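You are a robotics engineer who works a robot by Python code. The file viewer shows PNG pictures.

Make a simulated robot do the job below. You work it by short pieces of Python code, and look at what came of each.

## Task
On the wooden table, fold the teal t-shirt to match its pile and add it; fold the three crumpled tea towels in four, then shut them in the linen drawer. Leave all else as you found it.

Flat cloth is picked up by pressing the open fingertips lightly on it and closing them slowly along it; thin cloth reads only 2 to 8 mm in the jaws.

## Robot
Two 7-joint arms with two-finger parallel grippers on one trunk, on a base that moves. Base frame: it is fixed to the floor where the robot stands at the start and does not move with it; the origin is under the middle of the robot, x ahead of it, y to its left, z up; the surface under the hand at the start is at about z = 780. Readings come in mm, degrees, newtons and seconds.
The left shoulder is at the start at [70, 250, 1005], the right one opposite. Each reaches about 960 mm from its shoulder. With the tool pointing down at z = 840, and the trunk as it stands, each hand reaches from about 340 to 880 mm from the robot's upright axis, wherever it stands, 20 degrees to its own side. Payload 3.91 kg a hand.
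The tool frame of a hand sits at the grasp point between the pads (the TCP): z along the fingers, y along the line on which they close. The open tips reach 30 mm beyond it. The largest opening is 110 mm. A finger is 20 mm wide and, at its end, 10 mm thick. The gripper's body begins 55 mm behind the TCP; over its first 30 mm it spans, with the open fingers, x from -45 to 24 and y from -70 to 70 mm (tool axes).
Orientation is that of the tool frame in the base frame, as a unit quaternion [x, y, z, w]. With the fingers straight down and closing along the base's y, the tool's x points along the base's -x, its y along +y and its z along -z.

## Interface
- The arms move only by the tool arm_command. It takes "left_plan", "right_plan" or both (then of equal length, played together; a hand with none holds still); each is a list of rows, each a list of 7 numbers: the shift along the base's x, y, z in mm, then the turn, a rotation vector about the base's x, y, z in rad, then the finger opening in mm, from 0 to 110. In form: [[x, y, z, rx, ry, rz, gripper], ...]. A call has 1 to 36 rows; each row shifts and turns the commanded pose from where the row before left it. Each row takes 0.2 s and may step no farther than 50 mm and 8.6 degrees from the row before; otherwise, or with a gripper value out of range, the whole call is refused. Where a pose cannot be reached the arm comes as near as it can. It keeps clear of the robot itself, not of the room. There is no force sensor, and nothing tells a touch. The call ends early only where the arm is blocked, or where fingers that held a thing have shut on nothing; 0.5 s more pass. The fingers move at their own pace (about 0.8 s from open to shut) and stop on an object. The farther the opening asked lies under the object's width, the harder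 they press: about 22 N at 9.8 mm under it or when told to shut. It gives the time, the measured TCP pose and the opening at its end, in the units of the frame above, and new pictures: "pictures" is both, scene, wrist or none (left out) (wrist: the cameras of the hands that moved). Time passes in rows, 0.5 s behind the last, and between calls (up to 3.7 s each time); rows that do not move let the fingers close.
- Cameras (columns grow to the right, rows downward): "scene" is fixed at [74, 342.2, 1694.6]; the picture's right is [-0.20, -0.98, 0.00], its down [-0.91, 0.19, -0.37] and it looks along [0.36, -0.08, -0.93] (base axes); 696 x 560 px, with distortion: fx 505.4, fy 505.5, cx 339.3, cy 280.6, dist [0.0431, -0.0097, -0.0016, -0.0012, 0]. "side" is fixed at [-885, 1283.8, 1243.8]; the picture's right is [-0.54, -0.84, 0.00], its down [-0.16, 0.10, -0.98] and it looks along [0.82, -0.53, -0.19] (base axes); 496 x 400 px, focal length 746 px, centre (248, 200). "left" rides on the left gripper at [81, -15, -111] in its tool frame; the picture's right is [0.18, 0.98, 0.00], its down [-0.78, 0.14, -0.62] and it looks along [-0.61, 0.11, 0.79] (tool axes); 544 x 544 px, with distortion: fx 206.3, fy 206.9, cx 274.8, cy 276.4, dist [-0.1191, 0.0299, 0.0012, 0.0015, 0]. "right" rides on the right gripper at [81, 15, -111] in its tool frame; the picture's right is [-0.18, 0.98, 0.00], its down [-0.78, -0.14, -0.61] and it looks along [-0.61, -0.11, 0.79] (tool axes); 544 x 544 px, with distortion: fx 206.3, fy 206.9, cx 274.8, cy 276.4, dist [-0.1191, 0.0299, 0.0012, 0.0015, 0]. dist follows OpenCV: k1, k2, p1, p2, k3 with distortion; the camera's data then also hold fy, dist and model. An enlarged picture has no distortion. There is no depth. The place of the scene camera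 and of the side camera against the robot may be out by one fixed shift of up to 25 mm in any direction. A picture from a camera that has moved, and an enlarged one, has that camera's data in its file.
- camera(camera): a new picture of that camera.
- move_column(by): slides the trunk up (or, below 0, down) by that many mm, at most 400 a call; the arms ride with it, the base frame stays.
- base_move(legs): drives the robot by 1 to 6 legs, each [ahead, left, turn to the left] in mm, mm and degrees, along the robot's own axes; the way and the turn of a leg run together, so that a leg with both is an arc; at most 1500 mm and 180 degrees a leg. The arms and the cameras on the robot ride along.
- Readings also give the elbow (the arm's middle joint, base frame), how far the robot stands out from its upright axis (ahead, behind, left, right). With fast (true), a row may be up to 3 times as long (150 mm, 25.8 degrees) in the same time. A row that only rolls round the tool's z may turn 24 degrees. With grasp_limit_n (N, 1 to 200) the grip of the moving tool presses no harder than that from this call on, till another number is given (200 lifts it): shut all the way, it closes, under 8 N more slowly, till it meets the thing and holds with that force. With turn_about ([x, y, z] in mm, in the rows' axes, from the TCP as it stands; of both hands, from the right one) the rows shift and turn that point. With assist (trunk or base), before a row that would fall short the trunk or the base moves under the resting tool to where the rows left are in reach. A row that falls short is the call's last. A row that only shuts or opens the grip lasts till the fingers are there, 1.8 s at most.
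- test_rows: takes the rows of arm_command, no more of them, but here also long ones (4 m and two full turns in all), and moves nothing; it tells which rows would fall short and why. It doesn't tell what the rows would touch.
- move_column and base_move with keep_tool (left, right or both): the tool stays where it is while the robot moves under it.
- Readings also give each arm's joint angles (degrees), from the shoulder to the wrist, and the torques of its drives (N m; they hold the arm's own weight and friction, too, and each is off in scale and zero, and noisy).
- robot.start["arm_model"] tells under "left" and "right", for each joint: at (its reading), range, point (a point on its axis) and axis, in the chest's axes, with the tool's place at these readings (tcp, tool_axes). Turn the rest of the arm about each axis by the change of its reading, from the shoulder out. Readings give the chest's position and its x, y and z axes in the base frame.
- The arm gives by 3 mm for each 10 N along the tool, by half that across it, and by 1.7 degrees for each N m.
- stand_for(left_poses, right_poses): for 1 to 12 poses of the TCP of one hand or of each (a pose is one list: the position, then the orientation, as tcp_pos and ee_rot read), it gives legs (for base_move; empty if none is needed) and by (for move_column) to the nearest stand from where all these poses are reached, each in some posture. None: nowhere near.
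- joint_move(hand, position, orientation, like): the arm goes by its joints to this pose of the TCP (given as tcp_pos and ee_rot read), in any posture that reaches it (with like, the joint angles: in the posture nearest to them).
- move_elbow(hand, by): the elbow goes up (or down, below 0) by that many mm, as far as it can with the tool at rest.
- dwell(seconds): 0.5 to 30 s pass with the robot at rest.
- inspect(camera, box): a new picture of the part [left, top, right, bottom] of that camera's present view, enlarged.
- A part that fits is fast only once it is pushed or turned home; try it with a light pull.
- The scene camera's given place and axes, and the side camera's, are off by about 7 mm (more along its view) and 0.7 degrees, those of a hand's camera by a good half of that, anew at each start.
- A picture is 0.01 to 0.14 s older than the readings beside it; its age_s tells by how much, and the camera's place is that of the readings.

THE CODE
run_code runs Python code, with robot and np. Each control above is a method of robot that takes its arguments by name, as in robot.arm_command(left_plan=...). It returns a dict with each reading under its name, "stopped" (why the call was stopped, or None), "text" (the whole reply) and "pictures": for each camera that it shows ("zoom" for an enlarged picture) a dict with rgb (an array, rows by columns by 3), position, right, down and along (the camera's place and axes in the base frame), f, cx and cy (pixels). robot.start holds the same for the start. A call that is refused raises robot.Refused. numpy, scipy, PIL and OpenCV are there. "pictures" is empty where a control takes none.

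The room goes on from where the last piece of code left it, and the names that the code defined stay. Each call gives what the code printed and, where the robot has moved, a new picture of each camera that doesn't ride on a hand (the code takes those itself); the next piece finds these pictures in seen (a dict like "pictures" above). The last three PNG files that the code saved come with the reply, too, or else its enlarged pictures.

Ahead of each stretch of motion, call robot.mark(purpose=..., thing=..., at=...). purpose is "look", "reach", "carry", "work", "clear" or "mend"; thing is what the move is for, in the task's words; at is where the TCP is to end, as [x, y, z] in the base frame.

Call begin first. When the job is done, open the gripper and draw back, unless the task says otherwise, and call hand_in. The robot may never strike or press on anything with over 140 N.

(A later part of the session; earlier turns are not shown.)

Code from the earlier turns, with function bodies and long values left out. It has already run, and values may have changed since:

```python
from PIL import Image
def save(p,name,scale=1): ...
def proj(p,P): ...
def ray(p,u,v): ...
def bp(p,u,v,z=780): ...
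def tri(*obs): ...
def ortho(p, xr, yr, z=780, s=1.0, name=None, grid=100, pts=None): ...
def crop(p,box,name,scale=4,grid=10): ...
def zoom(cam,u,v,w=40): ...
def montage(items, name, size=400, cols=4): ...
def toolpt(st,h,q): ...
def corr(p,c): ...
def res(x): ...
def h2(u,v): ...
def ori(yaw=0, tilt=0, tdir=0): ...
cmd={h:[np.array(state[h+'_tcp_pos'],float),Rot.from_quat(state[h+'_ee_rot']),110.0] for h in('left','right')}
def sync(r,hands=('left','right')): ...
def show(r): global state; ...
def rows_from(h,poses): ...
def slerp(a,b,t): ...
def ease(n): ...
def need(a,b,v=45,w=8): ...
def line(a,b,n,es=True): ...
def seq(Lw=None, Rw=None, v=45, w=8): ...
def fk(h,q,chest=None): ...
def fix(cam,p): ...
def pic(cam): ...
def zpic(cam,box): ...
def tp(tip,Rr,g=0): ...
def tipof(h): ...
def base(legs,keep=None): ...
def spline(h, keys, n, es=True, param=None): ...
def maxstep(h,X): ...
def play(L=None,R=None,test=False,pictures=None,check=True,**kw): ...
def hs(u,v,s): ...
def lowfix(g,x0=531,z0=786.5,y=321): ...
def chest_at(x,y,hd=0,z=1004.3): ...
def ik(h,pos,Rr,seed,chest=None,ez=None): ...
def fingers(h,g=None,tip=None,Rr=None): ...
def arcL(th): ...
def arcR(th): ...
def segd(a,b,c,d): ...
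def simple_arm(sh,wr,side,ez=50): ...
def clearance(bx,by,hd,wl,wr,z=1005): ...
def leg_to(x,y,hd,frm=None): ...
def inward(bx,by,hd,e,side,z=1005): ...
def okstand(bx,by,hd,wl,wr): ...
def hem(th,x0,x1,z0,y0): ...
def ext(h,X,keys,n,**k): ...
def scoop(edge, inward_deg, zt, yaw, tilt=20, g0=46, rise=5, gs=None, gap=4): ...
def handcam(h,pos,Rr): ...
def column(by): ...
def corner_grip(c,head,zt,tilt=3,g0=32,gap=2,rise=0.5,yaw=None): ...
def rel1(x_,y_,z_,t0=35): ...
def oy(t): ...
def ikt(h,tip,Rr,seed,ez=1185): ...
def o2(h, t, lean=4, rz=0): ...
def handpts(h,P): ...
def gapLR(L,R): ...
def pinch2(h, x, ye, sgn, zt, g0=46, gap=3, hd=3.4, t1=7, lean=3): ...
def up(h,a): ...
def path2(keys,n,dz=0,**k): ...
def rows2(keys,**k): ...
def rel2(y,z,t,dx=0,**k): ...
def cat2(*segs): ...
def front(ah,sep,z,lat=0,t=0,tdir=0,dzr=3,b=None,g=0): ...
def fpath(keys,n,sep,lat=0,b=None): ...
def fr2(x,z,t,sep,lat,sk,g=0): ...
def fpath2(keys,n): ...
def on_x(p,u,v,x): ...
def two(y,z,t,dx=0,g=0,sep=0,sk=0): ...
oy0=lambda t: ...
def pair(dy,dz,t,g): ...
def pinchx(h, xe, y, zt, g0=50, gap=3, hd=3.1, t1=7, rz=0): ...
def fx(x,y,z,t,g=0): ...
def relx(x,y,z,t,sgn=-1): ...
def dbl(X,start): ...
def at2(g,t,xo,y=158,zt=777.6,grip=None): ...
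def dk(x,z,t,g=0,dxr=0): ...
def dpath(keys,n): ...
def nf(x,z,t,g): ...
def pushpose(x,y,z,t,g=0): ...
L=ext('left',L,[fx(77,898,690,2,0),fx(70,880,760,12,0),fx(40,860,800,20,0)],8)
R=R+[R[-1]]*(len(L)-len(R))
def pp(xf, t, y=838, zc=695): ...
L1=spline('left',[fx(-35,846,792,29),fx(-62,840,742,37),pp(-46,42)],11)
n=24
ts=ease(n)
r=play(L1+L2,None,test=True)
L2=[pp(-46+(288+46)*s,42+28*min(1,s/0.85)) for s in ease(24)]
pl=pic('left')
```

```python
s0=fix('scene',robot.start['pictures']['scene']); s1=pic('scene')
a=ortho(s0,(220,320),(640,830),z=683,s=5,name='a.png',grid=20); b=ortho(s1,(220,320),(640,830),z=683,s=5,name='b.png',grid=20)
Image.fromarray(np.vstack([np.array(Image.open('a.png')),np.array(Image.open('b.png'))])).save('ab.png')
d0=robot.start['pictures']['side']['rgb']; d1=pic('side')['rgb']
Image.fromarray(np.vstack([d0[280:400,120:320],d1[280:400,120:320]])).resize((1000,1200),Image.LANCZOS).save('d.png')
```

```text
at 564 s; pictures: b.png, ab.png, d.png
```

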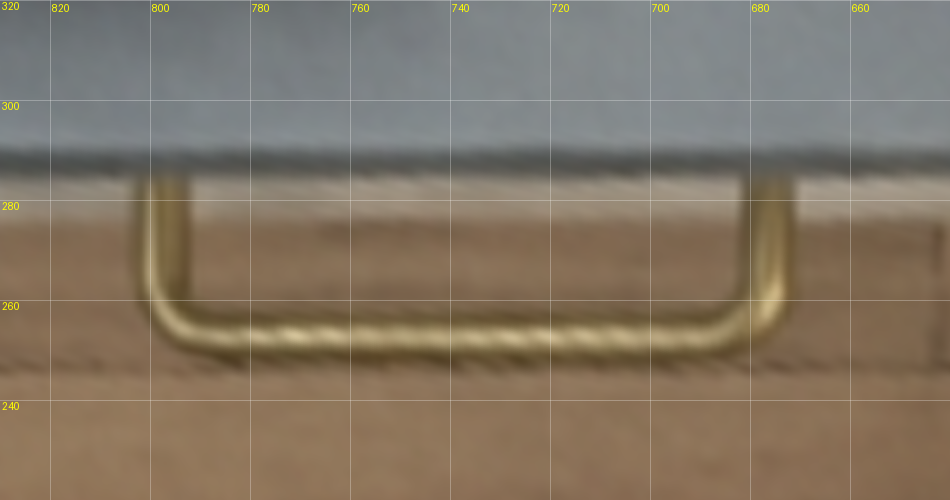

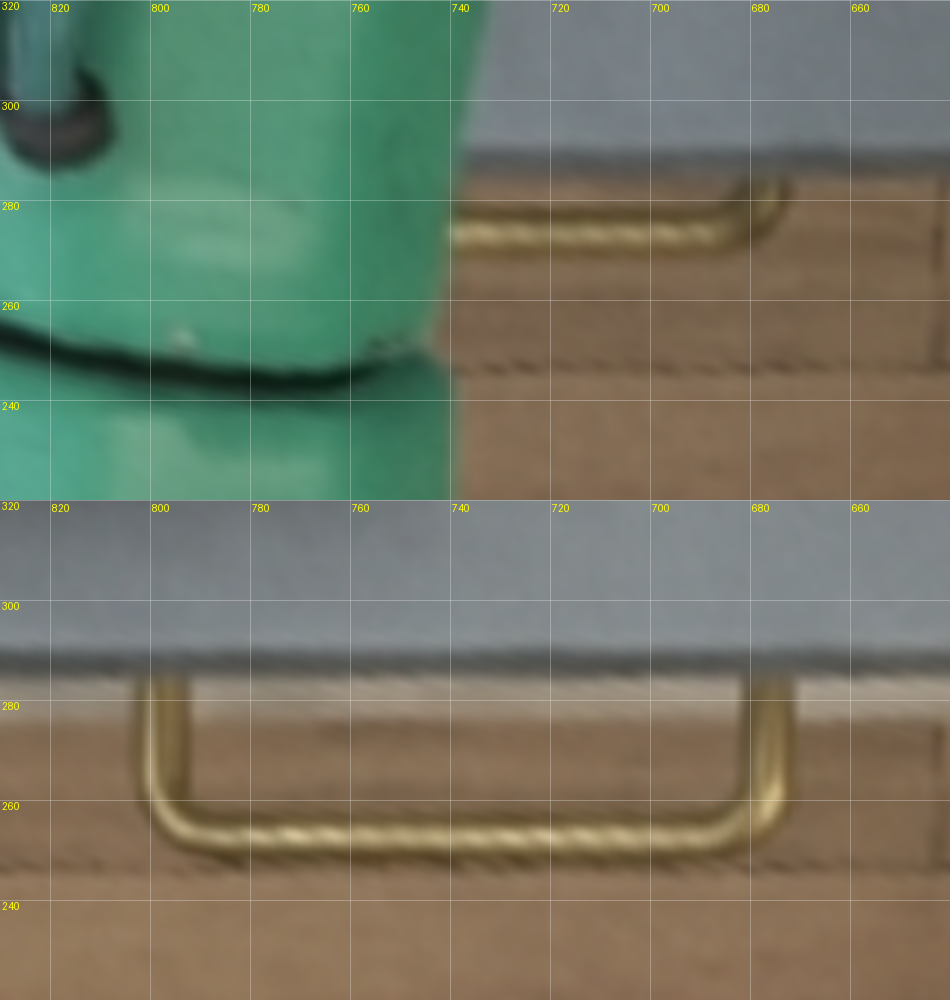

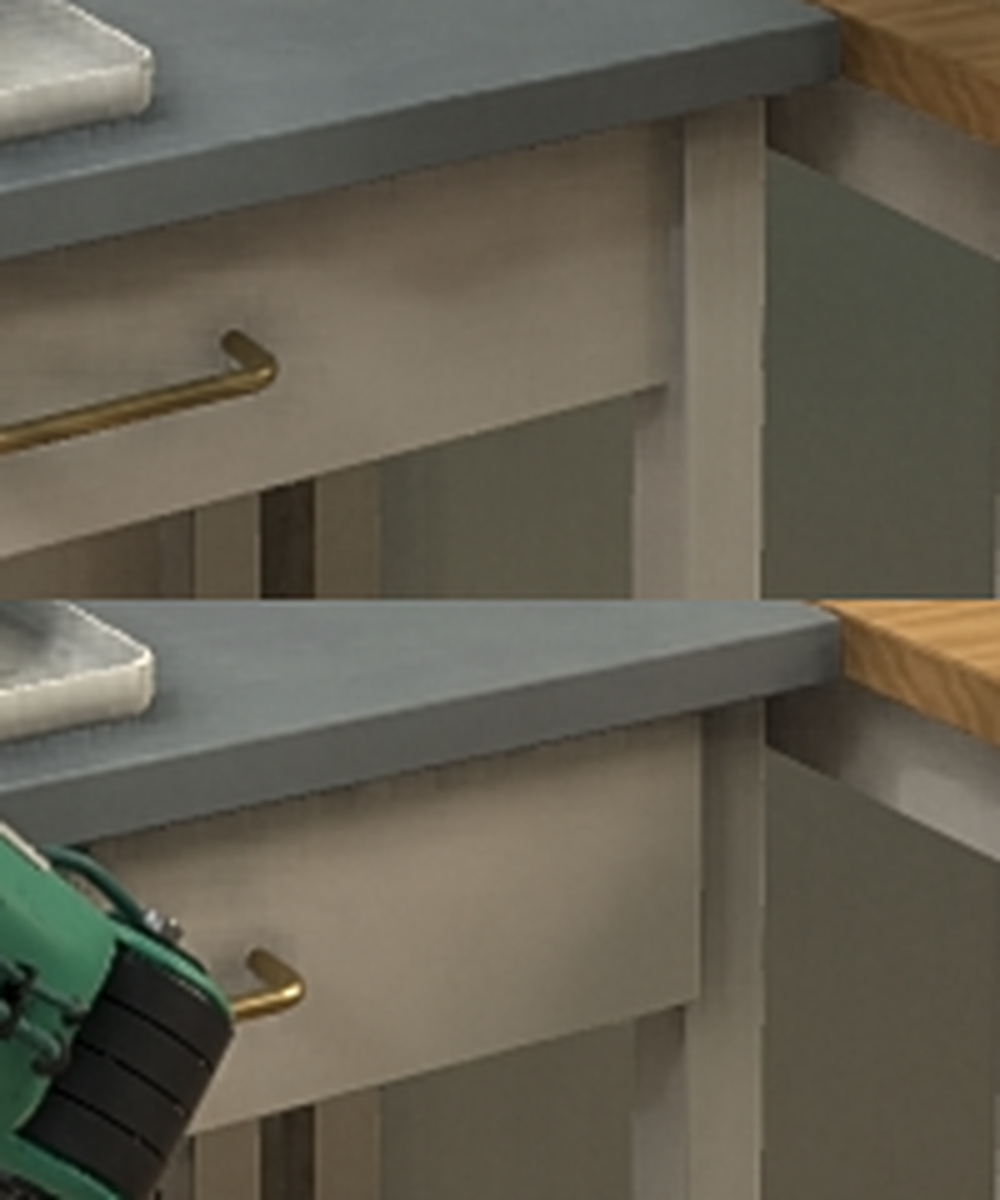

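```python
L=line(cmd['left'],pp(311.5,70),6)
play(L,None)
s1=pic('scene')
b=ortho(s1,(220,320),(640,830),z=683,s=5,name='b.png',grid=20)
Image.fromarray(np.vstack([np.array(Image.open('a.png')),np.array(Image.open('b.png'))])).save('ab.png')
d1=pic('side')['rgb']
Image.fromarray(np.vstack([d0[280:400,120:320],d1[280:400,120:320]])).resize((1000,1200),Image.LANCZOS).save('d.png')
```

```text
t 565.0 stopped None base [-403.4, 790.7, 0.1] chest z 1273.0
  left [276.0, 835.3, 695.7] err [-3.9 -2.7 -0.2] 0.5 w 0.0 elb [-15.0, 1068.9, 1030.1] q [54.0, 6.7, -120.3, 57.2, -20.1, -60.7, 41.5] tq [28.74, 0.58, 8.25, -1.99]
  right [69.4, 569.1, 909.7] err [-0.6 -0.9 -0.3] 0.4 w 71.0 elb [-40.0, 263.1, 1282.0] q [93.9, 46.1, -123.7, 117.7, -102.9, 61.3, -15.9] tq [19.26, -0.34, 8.1, 1.21]
at 565 s; pictures: scene, side, b.png, ab.png, d.png
```

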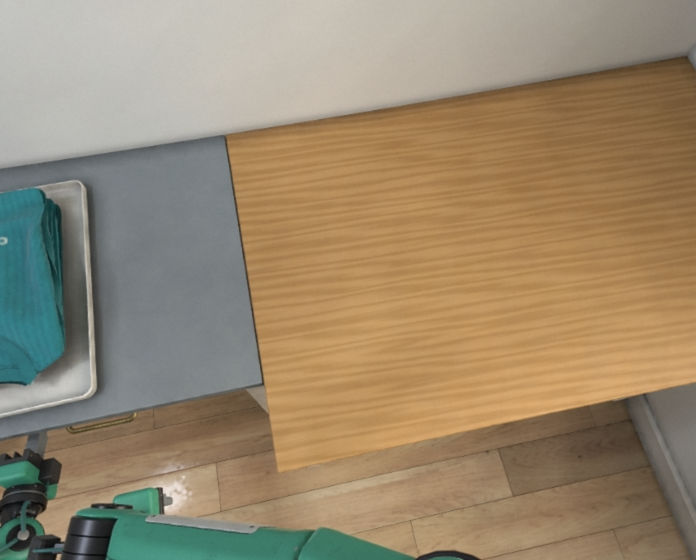

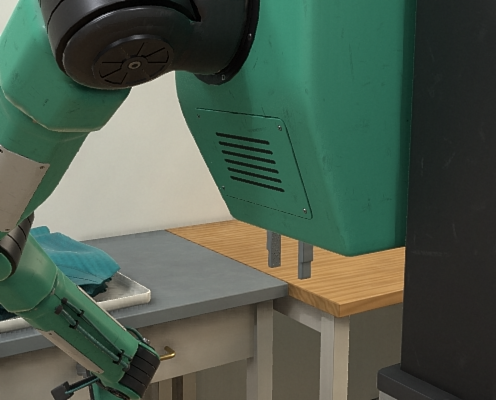

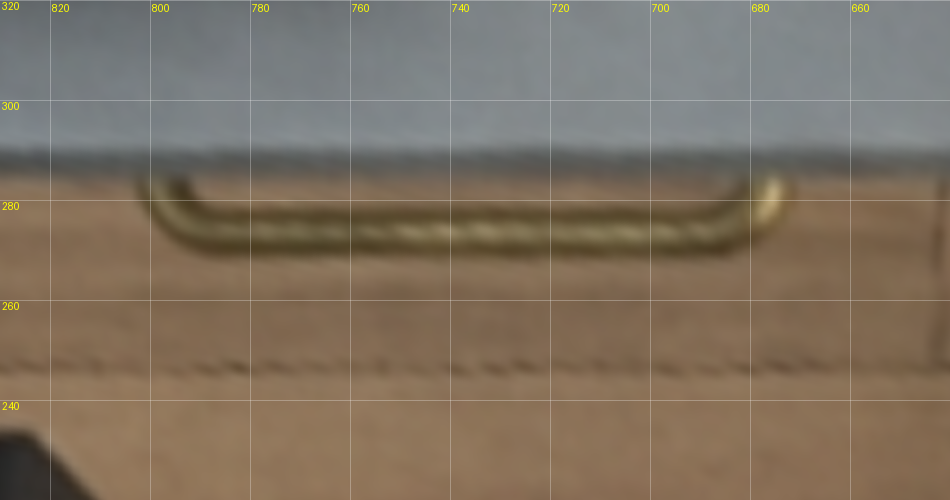

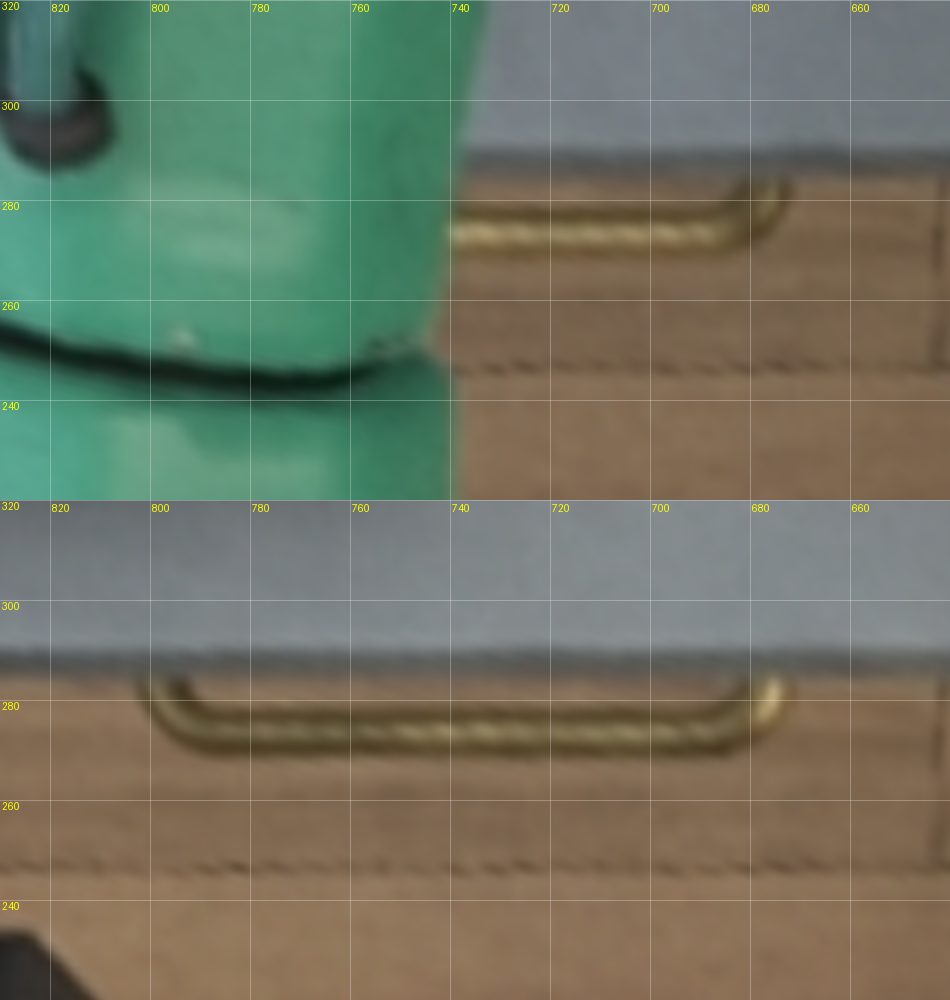

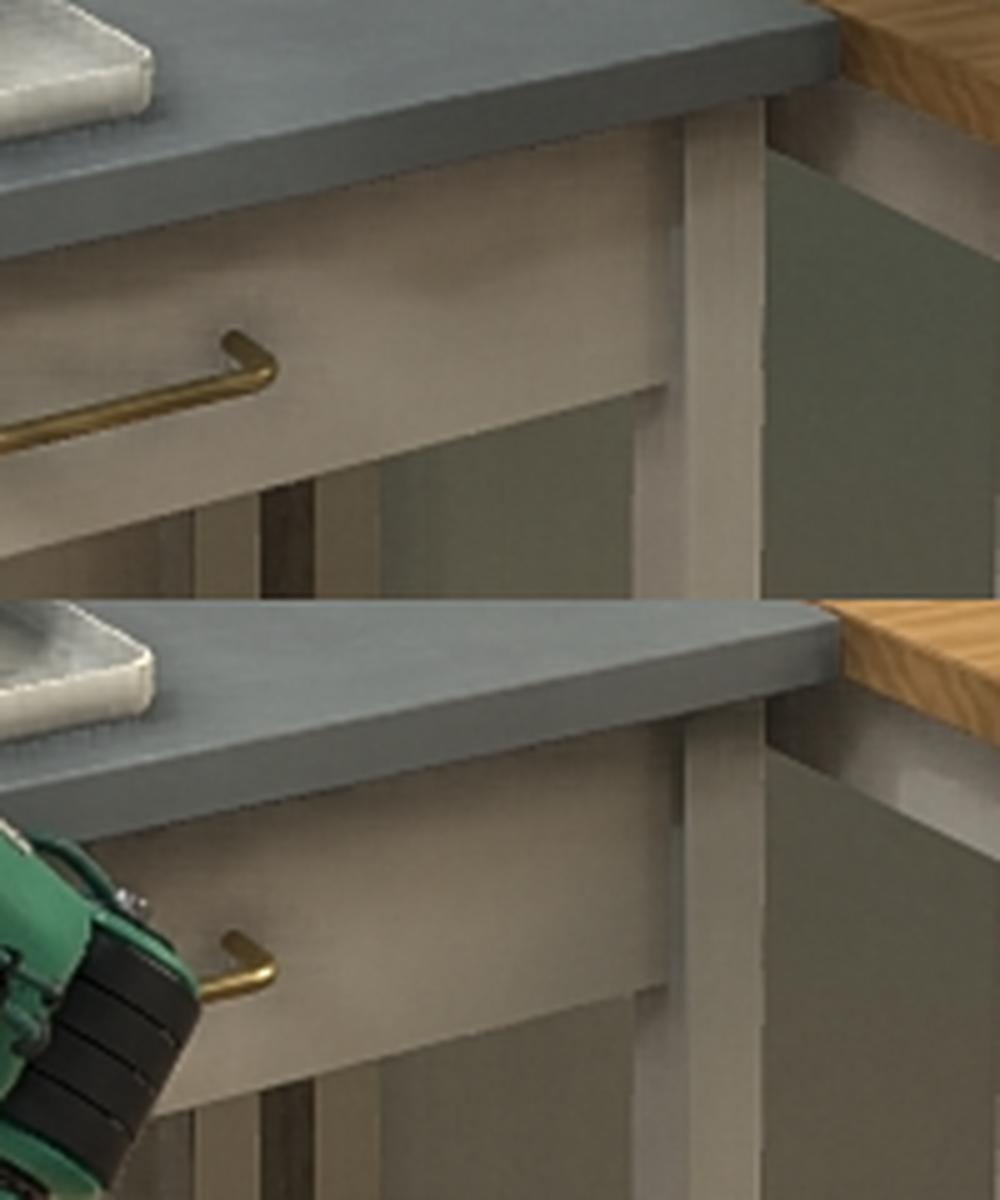

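```python
L=spline('left',[fx(225,842,700,64,15),fx(150,870,775,42,50),fx(110,905,880,15,70)],14)
print(maxstep('left',L),min(gapLR(L,[cmd['right']]*len(L))))
robot.mark(purpose='clear',thing='linen drawer',at=[float(v) for v in L[-1][0]])
play(L,None)
save(pic('left'),'l.png',1.6); save(pic('right'),'r.png',1.6)
s1=pic('scene')
b=ortho(s1,(220,320),(640,830),z=683,s=5,name='b.png',grid=20)
Image.open('l.png').save('l.png'); Image.open('r.png').save('r.png')
```

```text
(np.float64(29.2), np.float64(4.9)) 189
t 568.1 stopped None base [-403.4, 790.7, 0.1] chest z 1273.9
  left [102.1, 903.7, 909.3] err [-0.1 -1.3  0.3] 0.4 w 68.4 elb [3.8, 1251.0, 1219.8] q [81.9, 34.4, -110.1, 116.2, 56.2, -70.6, 0.8] tq [23.32, 0.06, 10.22, 2.14]
  right [70.2, 570.0, 909.5] err [ 0.2  0.  -0.5] 0.3 w 71.0 elb [-40.0, 263.1, 1282.0] q [93.8, 46.1, -123.7, 117.6, -103.0, 61.2, -15.9] tq [20.02, 0.06, 8.24, 1.53]
at 568 s; pictures: scene, side, b.png, l.png, r.png
```

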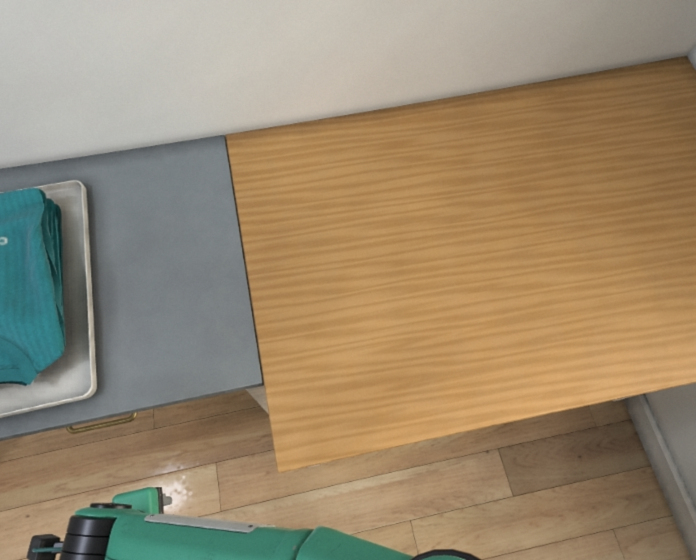

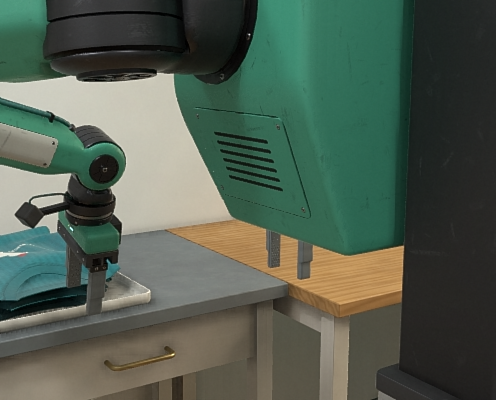

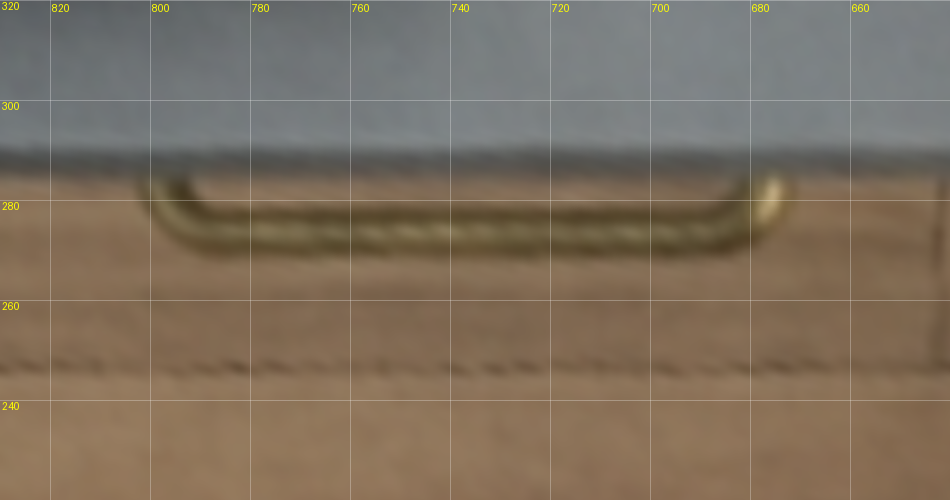

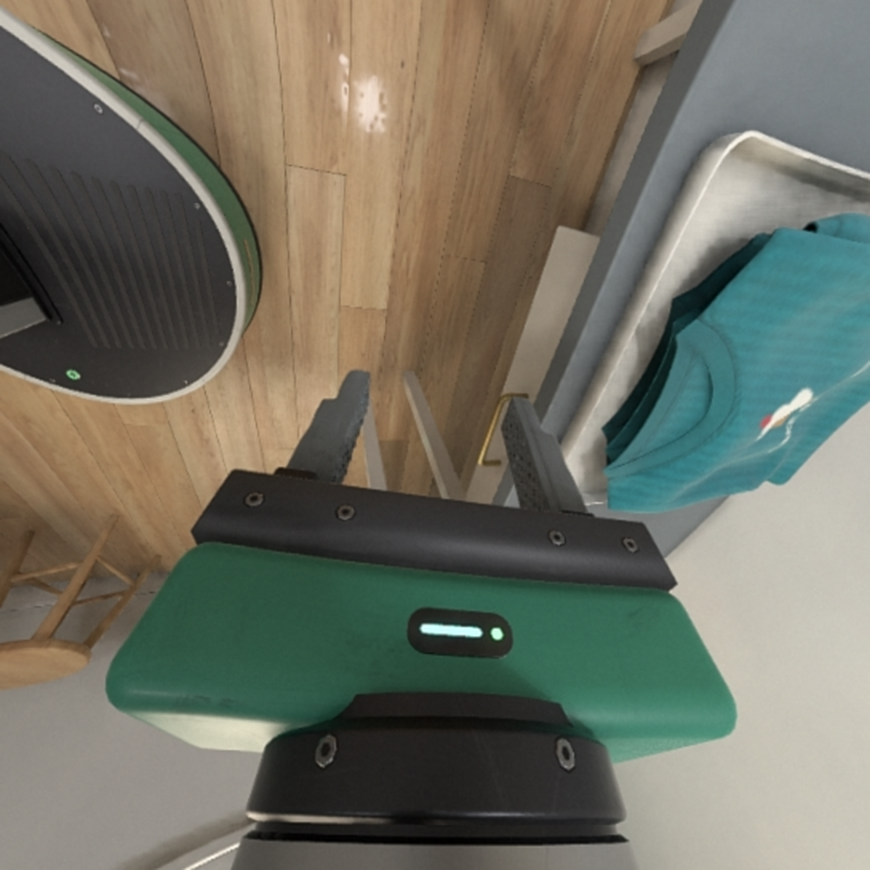

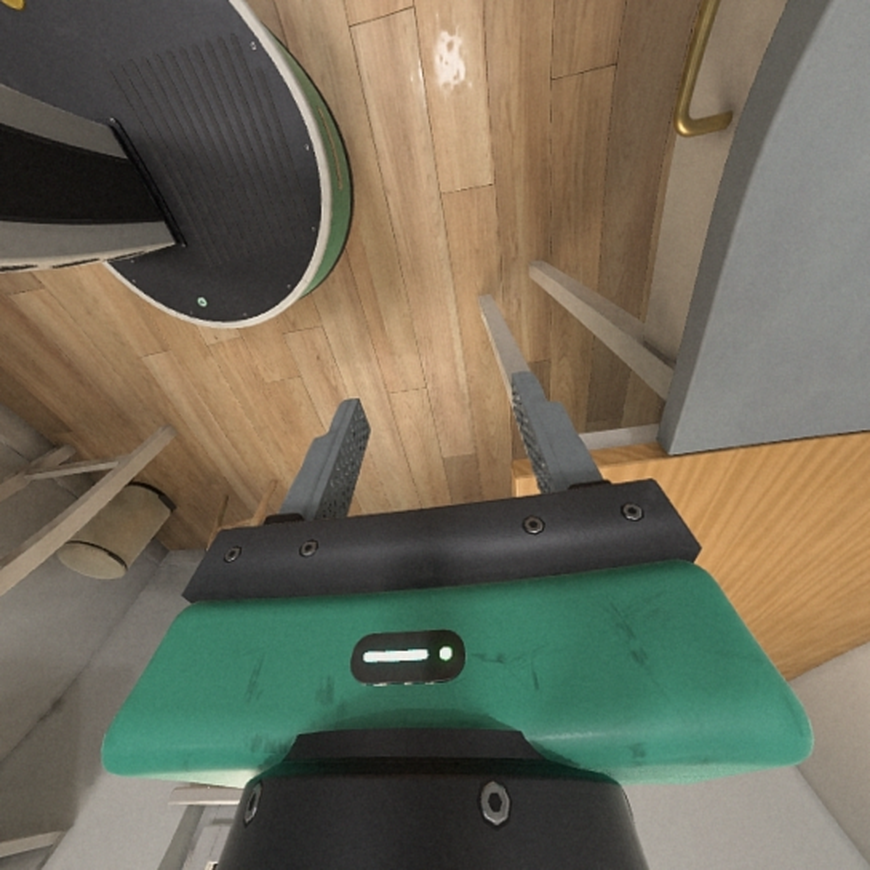

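```python
a=robot.start['pictures']['scene']['rgb']; b=pic('scene')['rgb']
Image.fromarray(np.hstack([a,b])).save('cmp.png')
a=robot.start['pictures']['side']['rgb']; b=pic('side')['rgb']
Image.fromarray(np.hstack([a,b])).resize((1488,600),Image.LANCZOS).save('cmp2.png')
```

```text
at 568 s; pictures: cmp.png, cmp2.png
```

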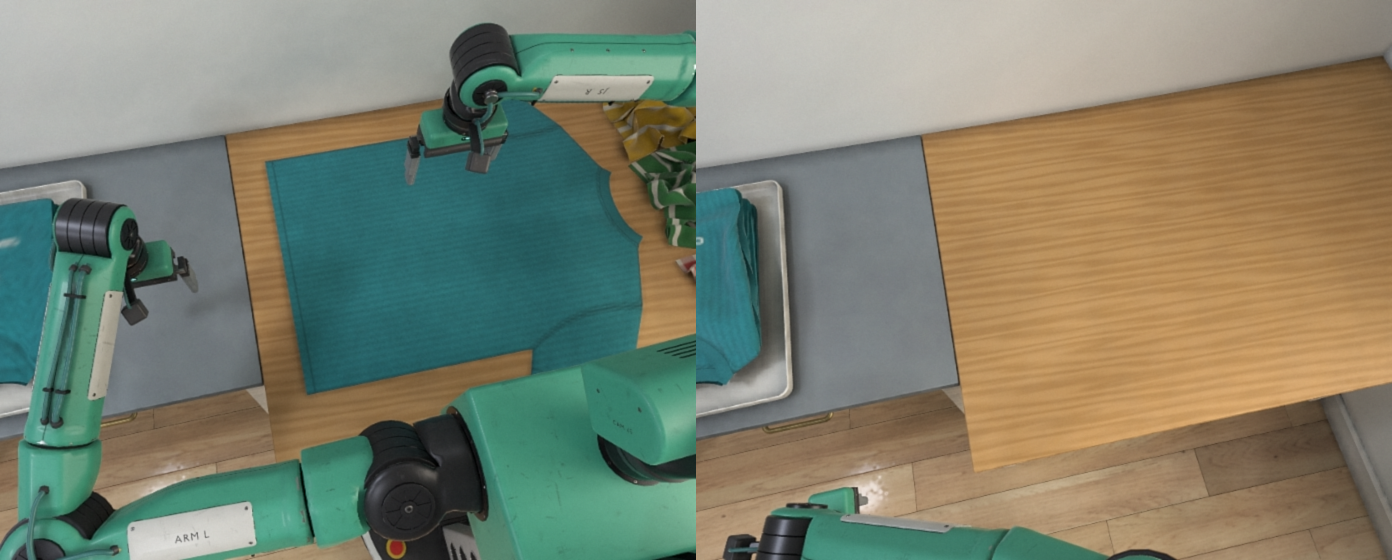

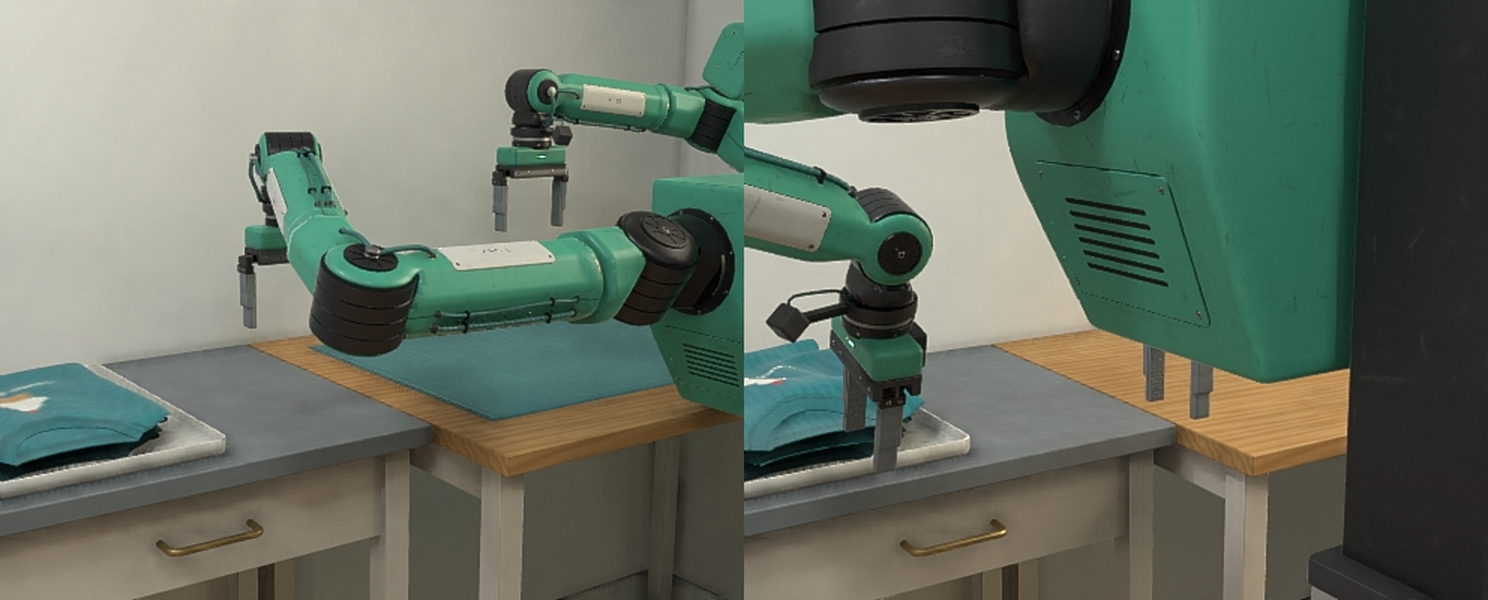

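Request:
hand_in()

```text
Handed in.
```

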